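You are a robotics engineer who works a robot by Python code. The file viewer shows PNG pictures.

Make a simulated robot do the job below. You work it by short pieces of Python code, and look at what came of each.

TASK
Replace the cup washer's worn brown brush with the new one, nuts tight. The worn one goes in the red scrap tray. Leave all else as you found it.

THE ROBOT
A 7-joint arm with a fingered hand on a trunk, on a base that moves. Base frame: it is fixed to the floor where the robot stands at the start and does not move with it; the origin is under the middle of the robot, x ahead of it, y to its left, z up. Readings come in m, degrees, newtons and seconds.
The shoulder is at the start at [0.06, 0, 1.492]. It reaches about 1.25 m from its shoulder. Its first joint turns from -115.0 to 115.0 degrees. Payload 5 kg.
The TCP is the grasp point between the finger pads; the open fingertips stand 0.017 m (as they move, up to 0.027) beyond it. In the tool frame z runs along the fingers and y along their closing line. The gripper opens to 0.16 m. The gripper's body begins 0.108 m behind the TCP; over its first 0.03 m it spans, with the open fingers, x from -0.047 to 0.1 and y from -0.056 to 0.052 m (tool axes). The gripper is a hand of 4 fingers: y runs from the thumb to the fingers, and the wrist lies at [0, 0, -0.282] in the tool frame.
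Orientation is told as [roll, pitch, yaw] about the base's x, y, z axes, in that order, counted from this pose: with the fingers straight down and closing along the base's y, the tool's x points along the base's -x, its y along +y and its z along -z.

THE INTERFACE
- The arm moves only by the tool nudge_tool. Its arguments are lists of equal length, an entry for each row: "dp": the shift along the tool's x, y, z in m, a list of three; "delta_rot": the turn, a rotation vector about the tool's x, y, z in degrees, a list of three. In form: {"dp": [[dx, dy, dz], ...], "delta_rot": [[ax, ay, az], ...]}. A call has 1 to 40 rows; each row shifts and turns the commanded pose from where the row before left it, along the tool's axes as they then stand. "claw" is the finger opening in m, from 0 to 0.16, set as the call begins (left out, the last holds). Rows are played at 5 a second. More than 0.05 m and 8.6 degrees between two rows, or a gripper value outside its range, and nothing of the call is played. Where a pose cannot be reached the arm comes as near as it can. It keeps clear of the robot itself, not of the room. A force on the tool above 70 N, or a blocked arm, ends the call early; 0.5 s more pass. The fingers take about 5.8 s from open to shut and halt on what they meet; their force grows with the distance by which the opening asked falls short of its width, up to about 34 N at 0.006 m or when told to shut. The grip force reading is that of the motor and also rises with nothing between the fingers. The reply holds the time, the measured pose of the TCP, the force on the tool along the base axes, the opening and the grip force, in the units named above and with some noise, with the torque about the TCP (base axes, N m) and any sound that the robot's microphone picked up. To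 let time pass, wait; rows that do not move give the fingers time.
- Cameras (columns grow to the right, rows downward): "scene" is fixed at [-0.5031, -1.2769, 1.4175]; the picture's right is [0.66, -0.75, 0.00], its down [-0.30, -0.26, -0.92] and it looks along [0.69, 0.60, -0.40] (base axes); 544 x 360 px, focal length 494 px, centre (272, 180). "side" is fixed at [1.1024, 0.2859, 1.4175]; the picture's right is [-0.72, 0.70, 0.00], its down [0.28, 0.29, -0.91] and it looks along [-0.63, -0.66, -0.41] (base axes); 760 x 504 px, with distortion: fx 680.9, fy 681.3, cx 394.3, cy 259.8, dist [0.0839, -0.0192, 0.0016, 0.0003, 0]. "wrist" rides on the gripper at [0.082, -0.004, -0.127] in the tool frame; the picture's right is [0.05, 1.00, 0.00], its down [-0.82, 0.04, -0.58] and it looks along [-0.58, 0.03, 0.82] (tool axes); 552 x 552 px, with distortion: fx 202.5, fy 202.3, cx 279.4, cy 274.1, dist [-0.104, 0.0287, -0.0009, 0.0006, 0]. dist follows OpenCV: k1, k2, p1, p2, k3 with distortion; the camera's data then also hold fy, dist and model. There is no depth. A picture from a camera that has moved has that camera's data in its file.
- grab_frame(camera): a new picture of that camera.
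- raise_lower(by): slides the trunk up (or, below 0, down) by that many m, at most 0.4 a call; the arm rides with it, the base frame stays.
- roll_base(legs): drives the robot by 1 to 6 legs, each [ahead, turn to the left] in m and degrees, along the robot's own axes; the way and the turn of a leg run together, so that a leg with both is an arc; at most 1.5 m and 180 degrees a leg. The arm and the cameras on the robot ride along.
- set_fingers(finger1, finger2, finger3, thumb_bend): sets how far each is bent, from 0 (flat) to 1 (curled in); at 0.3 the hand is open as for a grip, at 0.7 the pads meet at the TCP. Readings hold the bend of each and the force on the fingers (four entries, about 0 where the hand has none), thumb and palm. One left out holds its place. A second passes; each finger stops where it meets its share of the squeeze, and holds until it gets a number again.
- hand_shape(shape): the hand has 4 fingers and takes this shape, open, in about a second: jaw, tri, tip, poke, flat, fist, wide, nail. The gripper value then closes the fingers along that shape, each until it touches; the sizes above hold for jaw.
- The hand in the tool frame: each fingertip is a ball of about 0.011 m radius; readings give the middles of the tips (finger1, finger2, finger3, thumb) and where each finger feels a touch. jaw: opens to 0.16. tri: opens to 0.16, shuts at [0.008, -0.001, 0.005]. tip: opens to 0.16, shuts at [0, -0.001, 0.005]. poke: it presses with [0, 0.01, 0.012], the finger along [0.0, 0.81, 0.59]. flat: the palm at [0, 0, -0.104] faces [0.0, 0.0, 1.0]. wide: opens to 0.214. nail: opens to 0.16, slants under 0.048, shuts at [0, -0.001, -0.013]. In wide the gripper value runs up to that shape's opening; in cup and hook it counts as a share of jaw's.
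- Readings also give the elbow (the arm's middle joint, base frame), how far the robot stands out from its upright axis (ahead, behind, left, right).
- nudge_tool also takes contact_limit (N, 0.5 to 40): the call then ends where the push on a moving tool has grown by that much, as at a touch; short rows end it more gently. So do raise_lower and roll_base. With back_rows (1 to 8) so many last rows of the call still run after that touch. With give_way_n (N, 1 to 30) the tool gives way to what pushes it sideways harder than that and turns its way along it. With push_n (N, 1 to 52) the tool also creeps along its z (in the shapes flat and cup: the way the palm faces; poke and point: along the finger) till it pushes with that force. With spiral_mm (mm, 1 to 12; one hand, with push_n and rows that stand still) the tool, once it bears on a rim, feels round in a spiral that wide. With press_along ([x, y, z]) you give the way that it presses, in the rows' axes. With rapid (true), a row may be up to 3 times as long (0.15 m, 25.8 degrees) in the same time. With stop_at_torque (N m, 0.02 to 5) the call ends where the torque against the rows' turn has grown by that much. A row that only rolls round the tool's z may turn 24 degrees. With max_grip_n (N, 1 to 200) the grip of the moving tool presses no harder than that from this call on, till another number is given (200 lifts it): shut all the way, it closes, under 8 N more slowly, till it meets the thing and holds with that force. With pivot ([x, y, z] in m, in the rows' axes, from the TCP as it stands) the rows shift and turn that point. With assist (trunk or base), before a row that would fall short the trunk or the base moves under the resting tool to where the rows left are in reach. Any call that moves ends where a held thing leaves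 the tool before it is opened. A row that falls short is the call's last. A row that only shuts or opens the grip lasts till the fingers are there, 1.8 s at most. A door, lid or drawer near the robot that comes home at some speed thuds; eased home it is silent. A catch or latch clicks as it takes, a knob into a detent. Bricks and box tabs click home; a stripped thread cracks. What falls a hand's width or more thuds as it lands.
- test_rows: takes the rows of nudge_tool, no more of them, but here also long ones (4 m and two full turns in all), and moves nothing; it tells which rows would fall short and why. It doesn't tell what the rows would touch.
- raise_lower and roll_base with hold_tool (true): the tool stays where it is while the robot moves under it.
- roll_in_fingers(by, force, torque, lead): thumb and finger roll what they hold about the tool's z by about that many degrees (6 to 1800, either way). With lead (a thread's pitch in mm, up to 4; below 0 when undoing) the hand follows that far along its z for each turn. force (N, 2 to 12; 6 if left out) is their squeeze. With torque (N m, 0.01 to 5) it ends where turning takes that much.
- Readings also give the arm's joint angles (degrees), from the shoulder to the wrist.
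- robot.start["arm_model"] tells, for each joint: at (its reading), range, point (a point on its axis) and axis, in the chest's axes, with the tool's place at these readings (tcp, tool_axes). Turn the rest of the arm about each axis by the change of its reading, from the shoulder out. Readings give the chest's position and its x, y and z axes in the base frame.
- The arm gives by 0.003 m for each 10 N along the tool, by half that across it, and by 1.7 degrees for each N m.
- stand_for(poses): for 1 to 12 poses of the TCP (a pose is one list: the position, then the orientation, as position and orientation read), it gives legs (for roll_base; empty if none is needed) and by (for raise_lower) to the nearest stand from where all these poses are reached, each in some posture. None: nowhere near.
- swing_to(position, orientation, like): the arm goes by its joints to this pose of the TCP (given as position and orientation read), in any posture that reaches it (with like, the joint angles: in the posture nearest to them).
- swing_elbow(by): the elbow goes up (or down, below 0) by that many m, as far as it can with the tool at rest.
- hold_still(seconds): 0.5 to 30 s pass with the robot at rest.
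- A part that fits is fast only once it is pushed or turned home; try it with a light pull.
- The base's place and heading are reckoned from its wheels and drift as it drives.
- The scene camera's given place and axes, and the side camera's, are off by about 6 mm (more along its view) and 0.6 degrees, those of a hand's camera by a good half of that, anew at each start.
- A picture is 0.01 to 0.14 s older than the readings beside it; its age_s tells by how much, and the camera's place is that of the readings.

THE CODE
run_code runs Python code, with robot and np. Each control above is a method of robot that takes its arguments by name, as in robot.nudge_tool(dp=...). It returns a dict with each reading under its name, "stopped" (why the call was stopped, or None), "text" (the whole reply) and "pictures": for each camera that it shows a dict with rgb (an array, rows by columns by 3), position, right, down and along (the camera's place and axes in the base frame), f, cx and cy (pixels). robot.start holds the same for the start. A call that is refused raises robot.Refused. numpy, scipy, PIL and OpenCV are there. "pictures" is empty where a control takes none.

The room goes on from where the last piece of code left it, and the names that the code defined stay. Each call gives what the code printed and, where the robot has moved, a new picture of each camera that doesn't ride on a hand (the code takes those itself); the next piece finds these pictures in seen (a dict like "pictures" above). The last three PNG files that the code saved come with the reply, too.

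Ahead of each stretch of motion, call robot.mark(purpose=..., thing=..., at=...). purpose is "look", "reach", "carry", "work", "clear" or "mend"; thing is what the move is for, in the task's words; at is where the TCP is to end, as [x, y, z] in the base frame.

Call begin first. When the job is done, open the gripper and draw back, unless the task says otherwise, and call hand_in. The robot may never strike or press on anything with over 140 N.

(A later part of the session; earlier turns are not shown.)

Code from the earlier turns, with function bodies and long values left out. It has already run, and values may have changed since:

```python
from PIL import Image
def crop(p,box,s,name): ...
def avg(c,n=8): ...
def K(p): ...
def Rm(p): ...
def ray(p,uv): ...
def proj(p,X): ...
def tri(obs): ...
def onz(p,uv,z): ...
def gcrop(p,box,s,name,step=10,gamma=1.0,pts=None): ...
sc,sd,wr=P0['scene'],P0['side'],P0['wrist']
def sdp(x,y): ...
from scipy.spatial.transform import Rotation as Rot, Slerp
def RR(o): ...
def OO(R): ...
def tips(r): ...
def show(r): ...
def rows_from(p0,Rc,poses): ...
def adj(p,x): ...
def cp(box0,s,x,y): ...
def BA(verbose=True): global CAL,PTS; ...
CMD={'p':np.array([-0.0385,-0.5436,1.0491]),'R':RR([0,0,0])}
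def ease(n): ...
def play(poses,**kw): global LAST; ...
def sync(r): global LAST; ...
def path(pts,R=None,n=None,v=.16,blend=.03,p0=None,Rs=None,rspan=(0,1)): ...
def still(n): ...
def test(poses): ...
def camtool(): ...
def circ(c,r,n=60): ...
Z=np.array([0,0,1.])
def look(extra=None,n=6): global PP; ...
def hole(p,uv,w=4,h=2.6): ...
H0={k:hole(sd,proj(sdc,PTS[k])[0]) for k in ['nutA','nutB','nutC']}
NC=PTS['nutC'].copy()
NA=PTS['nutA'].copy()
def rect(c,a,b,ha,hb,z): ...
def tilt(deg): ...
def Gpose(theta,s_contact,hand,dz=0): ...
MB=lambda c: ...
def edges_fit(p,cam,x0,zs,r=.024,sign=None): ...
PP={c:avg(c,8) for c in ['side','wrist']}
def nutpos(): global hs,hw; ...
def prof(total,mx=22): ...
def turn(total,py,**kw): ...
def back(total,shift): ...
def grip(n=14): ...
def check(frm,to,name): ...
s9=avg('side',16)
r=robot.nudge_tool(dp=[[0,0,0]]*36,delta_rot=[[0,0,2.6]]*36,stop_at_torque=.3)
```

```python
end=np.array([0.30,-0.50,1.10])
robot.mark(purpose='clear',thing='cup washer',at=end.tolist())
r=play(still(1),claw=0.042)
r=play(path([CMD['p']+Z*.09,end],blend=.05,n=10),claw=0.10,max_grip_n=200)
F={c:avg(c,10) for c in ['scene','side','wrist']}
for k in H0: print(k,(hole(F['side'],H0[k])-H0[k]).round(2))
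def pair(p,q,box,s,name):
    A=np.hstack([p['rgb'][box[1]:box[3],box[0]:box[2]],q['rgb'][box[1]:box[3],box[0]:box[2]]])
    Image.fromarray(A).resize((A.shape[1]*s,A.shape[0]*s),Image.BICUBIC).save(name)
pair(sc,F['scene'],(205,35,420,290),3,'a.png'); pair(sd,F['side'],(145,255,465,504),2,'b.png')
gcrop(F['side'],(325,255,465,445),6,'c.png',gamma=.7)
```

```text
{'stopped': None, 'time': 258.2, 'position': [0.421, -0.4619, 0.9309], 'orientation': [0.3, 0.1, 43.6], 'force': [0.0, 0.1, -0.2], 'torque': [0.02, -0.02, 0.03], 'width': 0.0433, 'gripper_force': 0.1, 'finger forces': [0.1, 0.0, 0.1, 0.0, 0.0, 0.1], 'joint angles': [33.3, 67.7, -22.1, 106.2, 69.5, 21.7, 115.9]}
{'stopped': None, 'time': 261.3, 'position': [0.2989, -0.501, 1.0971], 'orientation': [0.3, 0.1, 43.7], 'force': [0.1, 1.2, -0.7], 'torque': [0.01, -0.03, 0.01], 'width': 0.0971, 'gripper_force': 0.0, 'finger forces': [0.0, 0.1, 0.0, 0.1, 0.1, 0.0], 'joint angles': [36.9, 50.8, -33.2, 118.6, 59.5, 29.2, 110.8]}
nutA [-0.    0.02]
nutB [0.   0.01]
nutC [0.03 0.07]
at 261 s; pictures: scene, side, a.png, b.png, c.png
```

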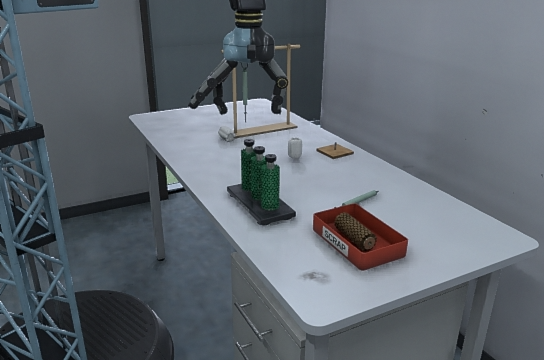

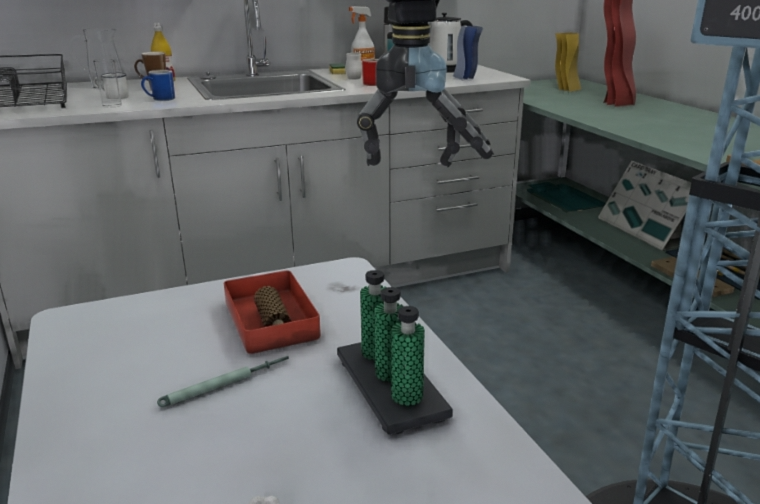

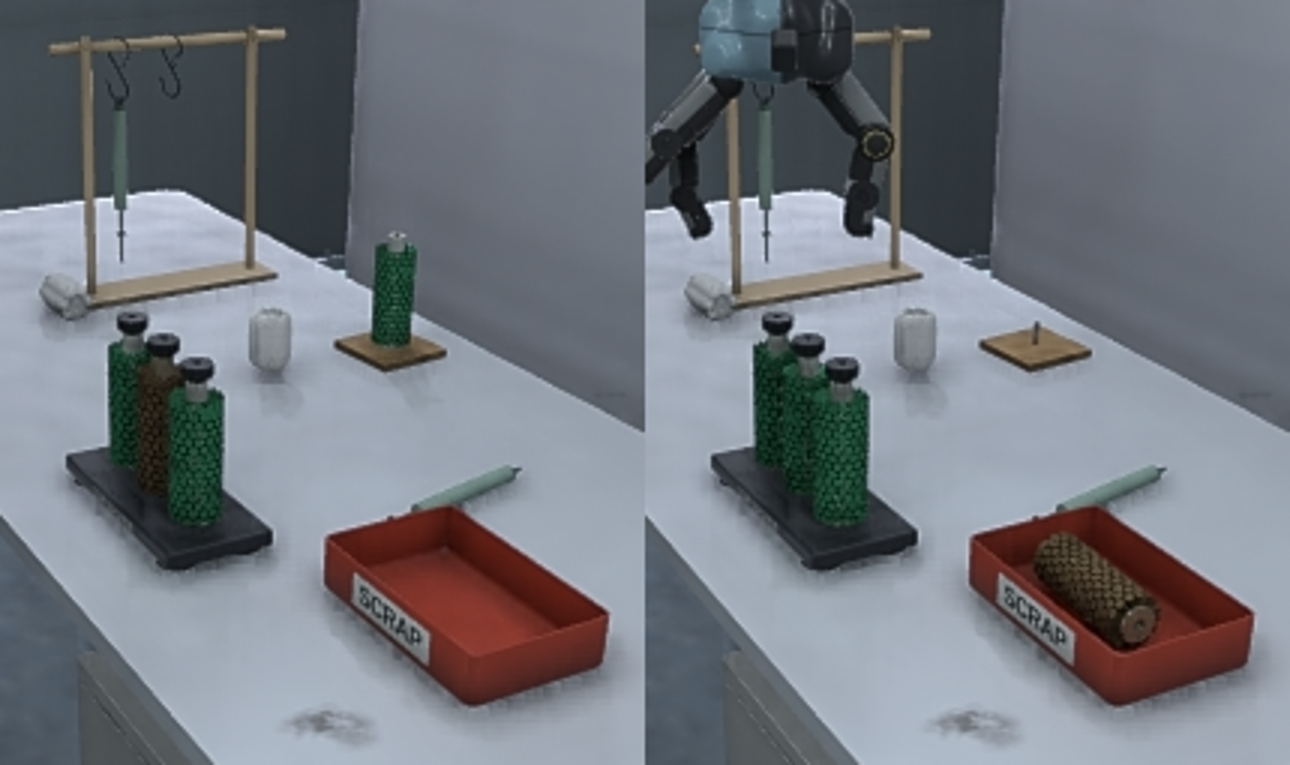

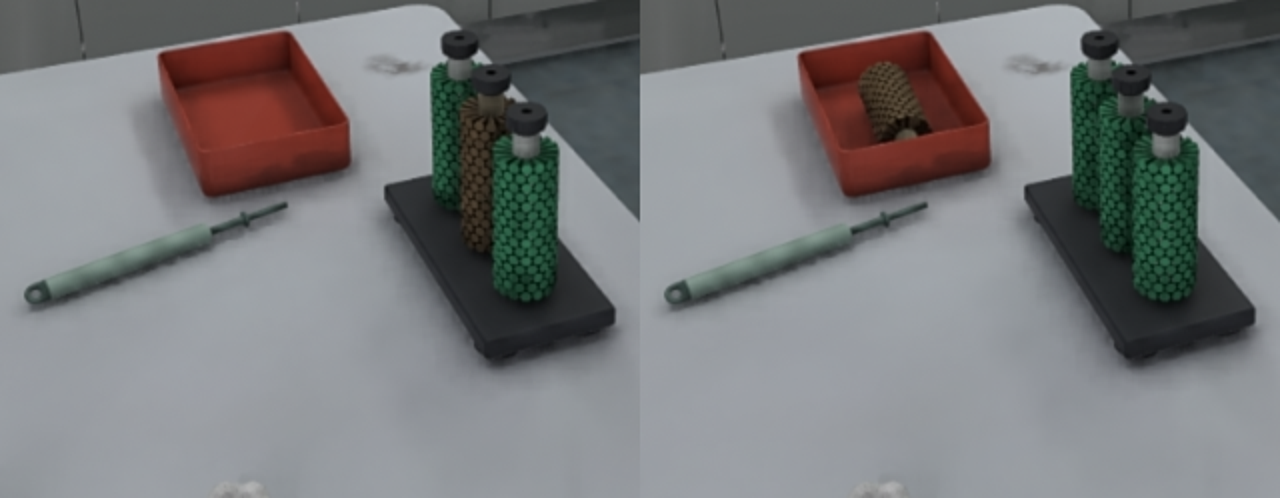

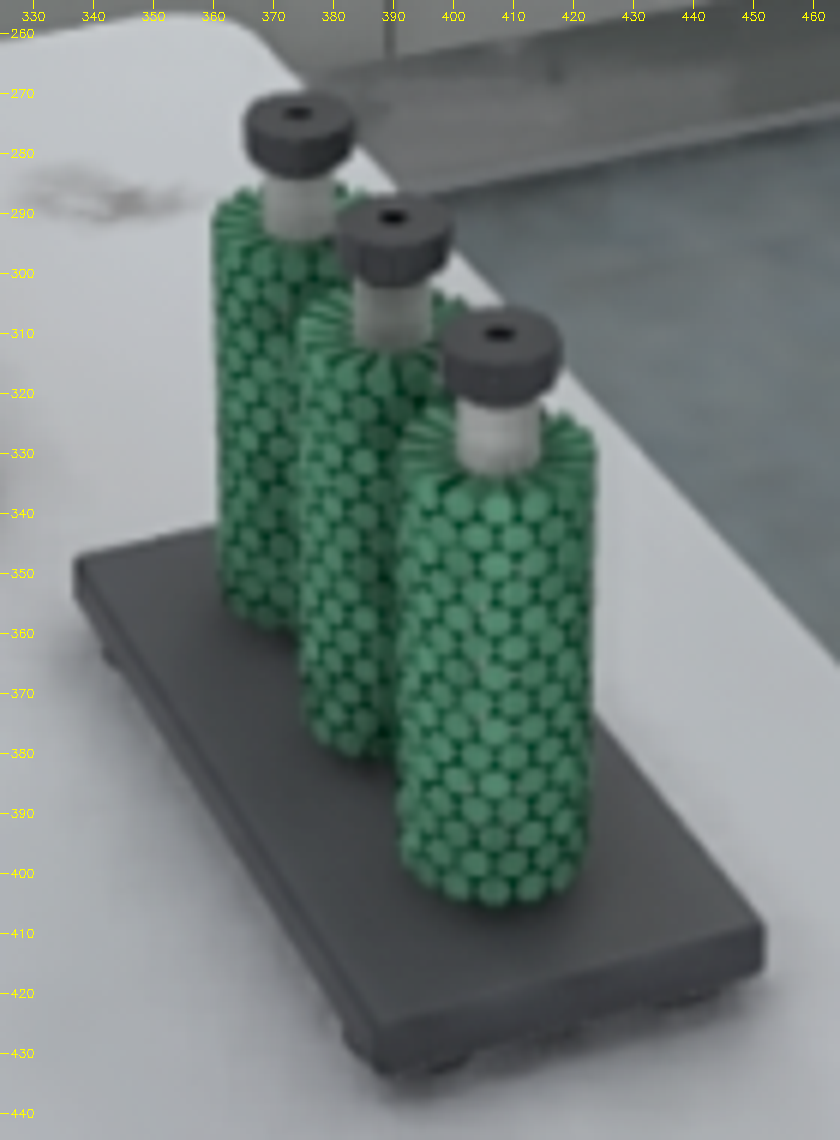

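Request:
hand_in()

```text
Handed in.
```

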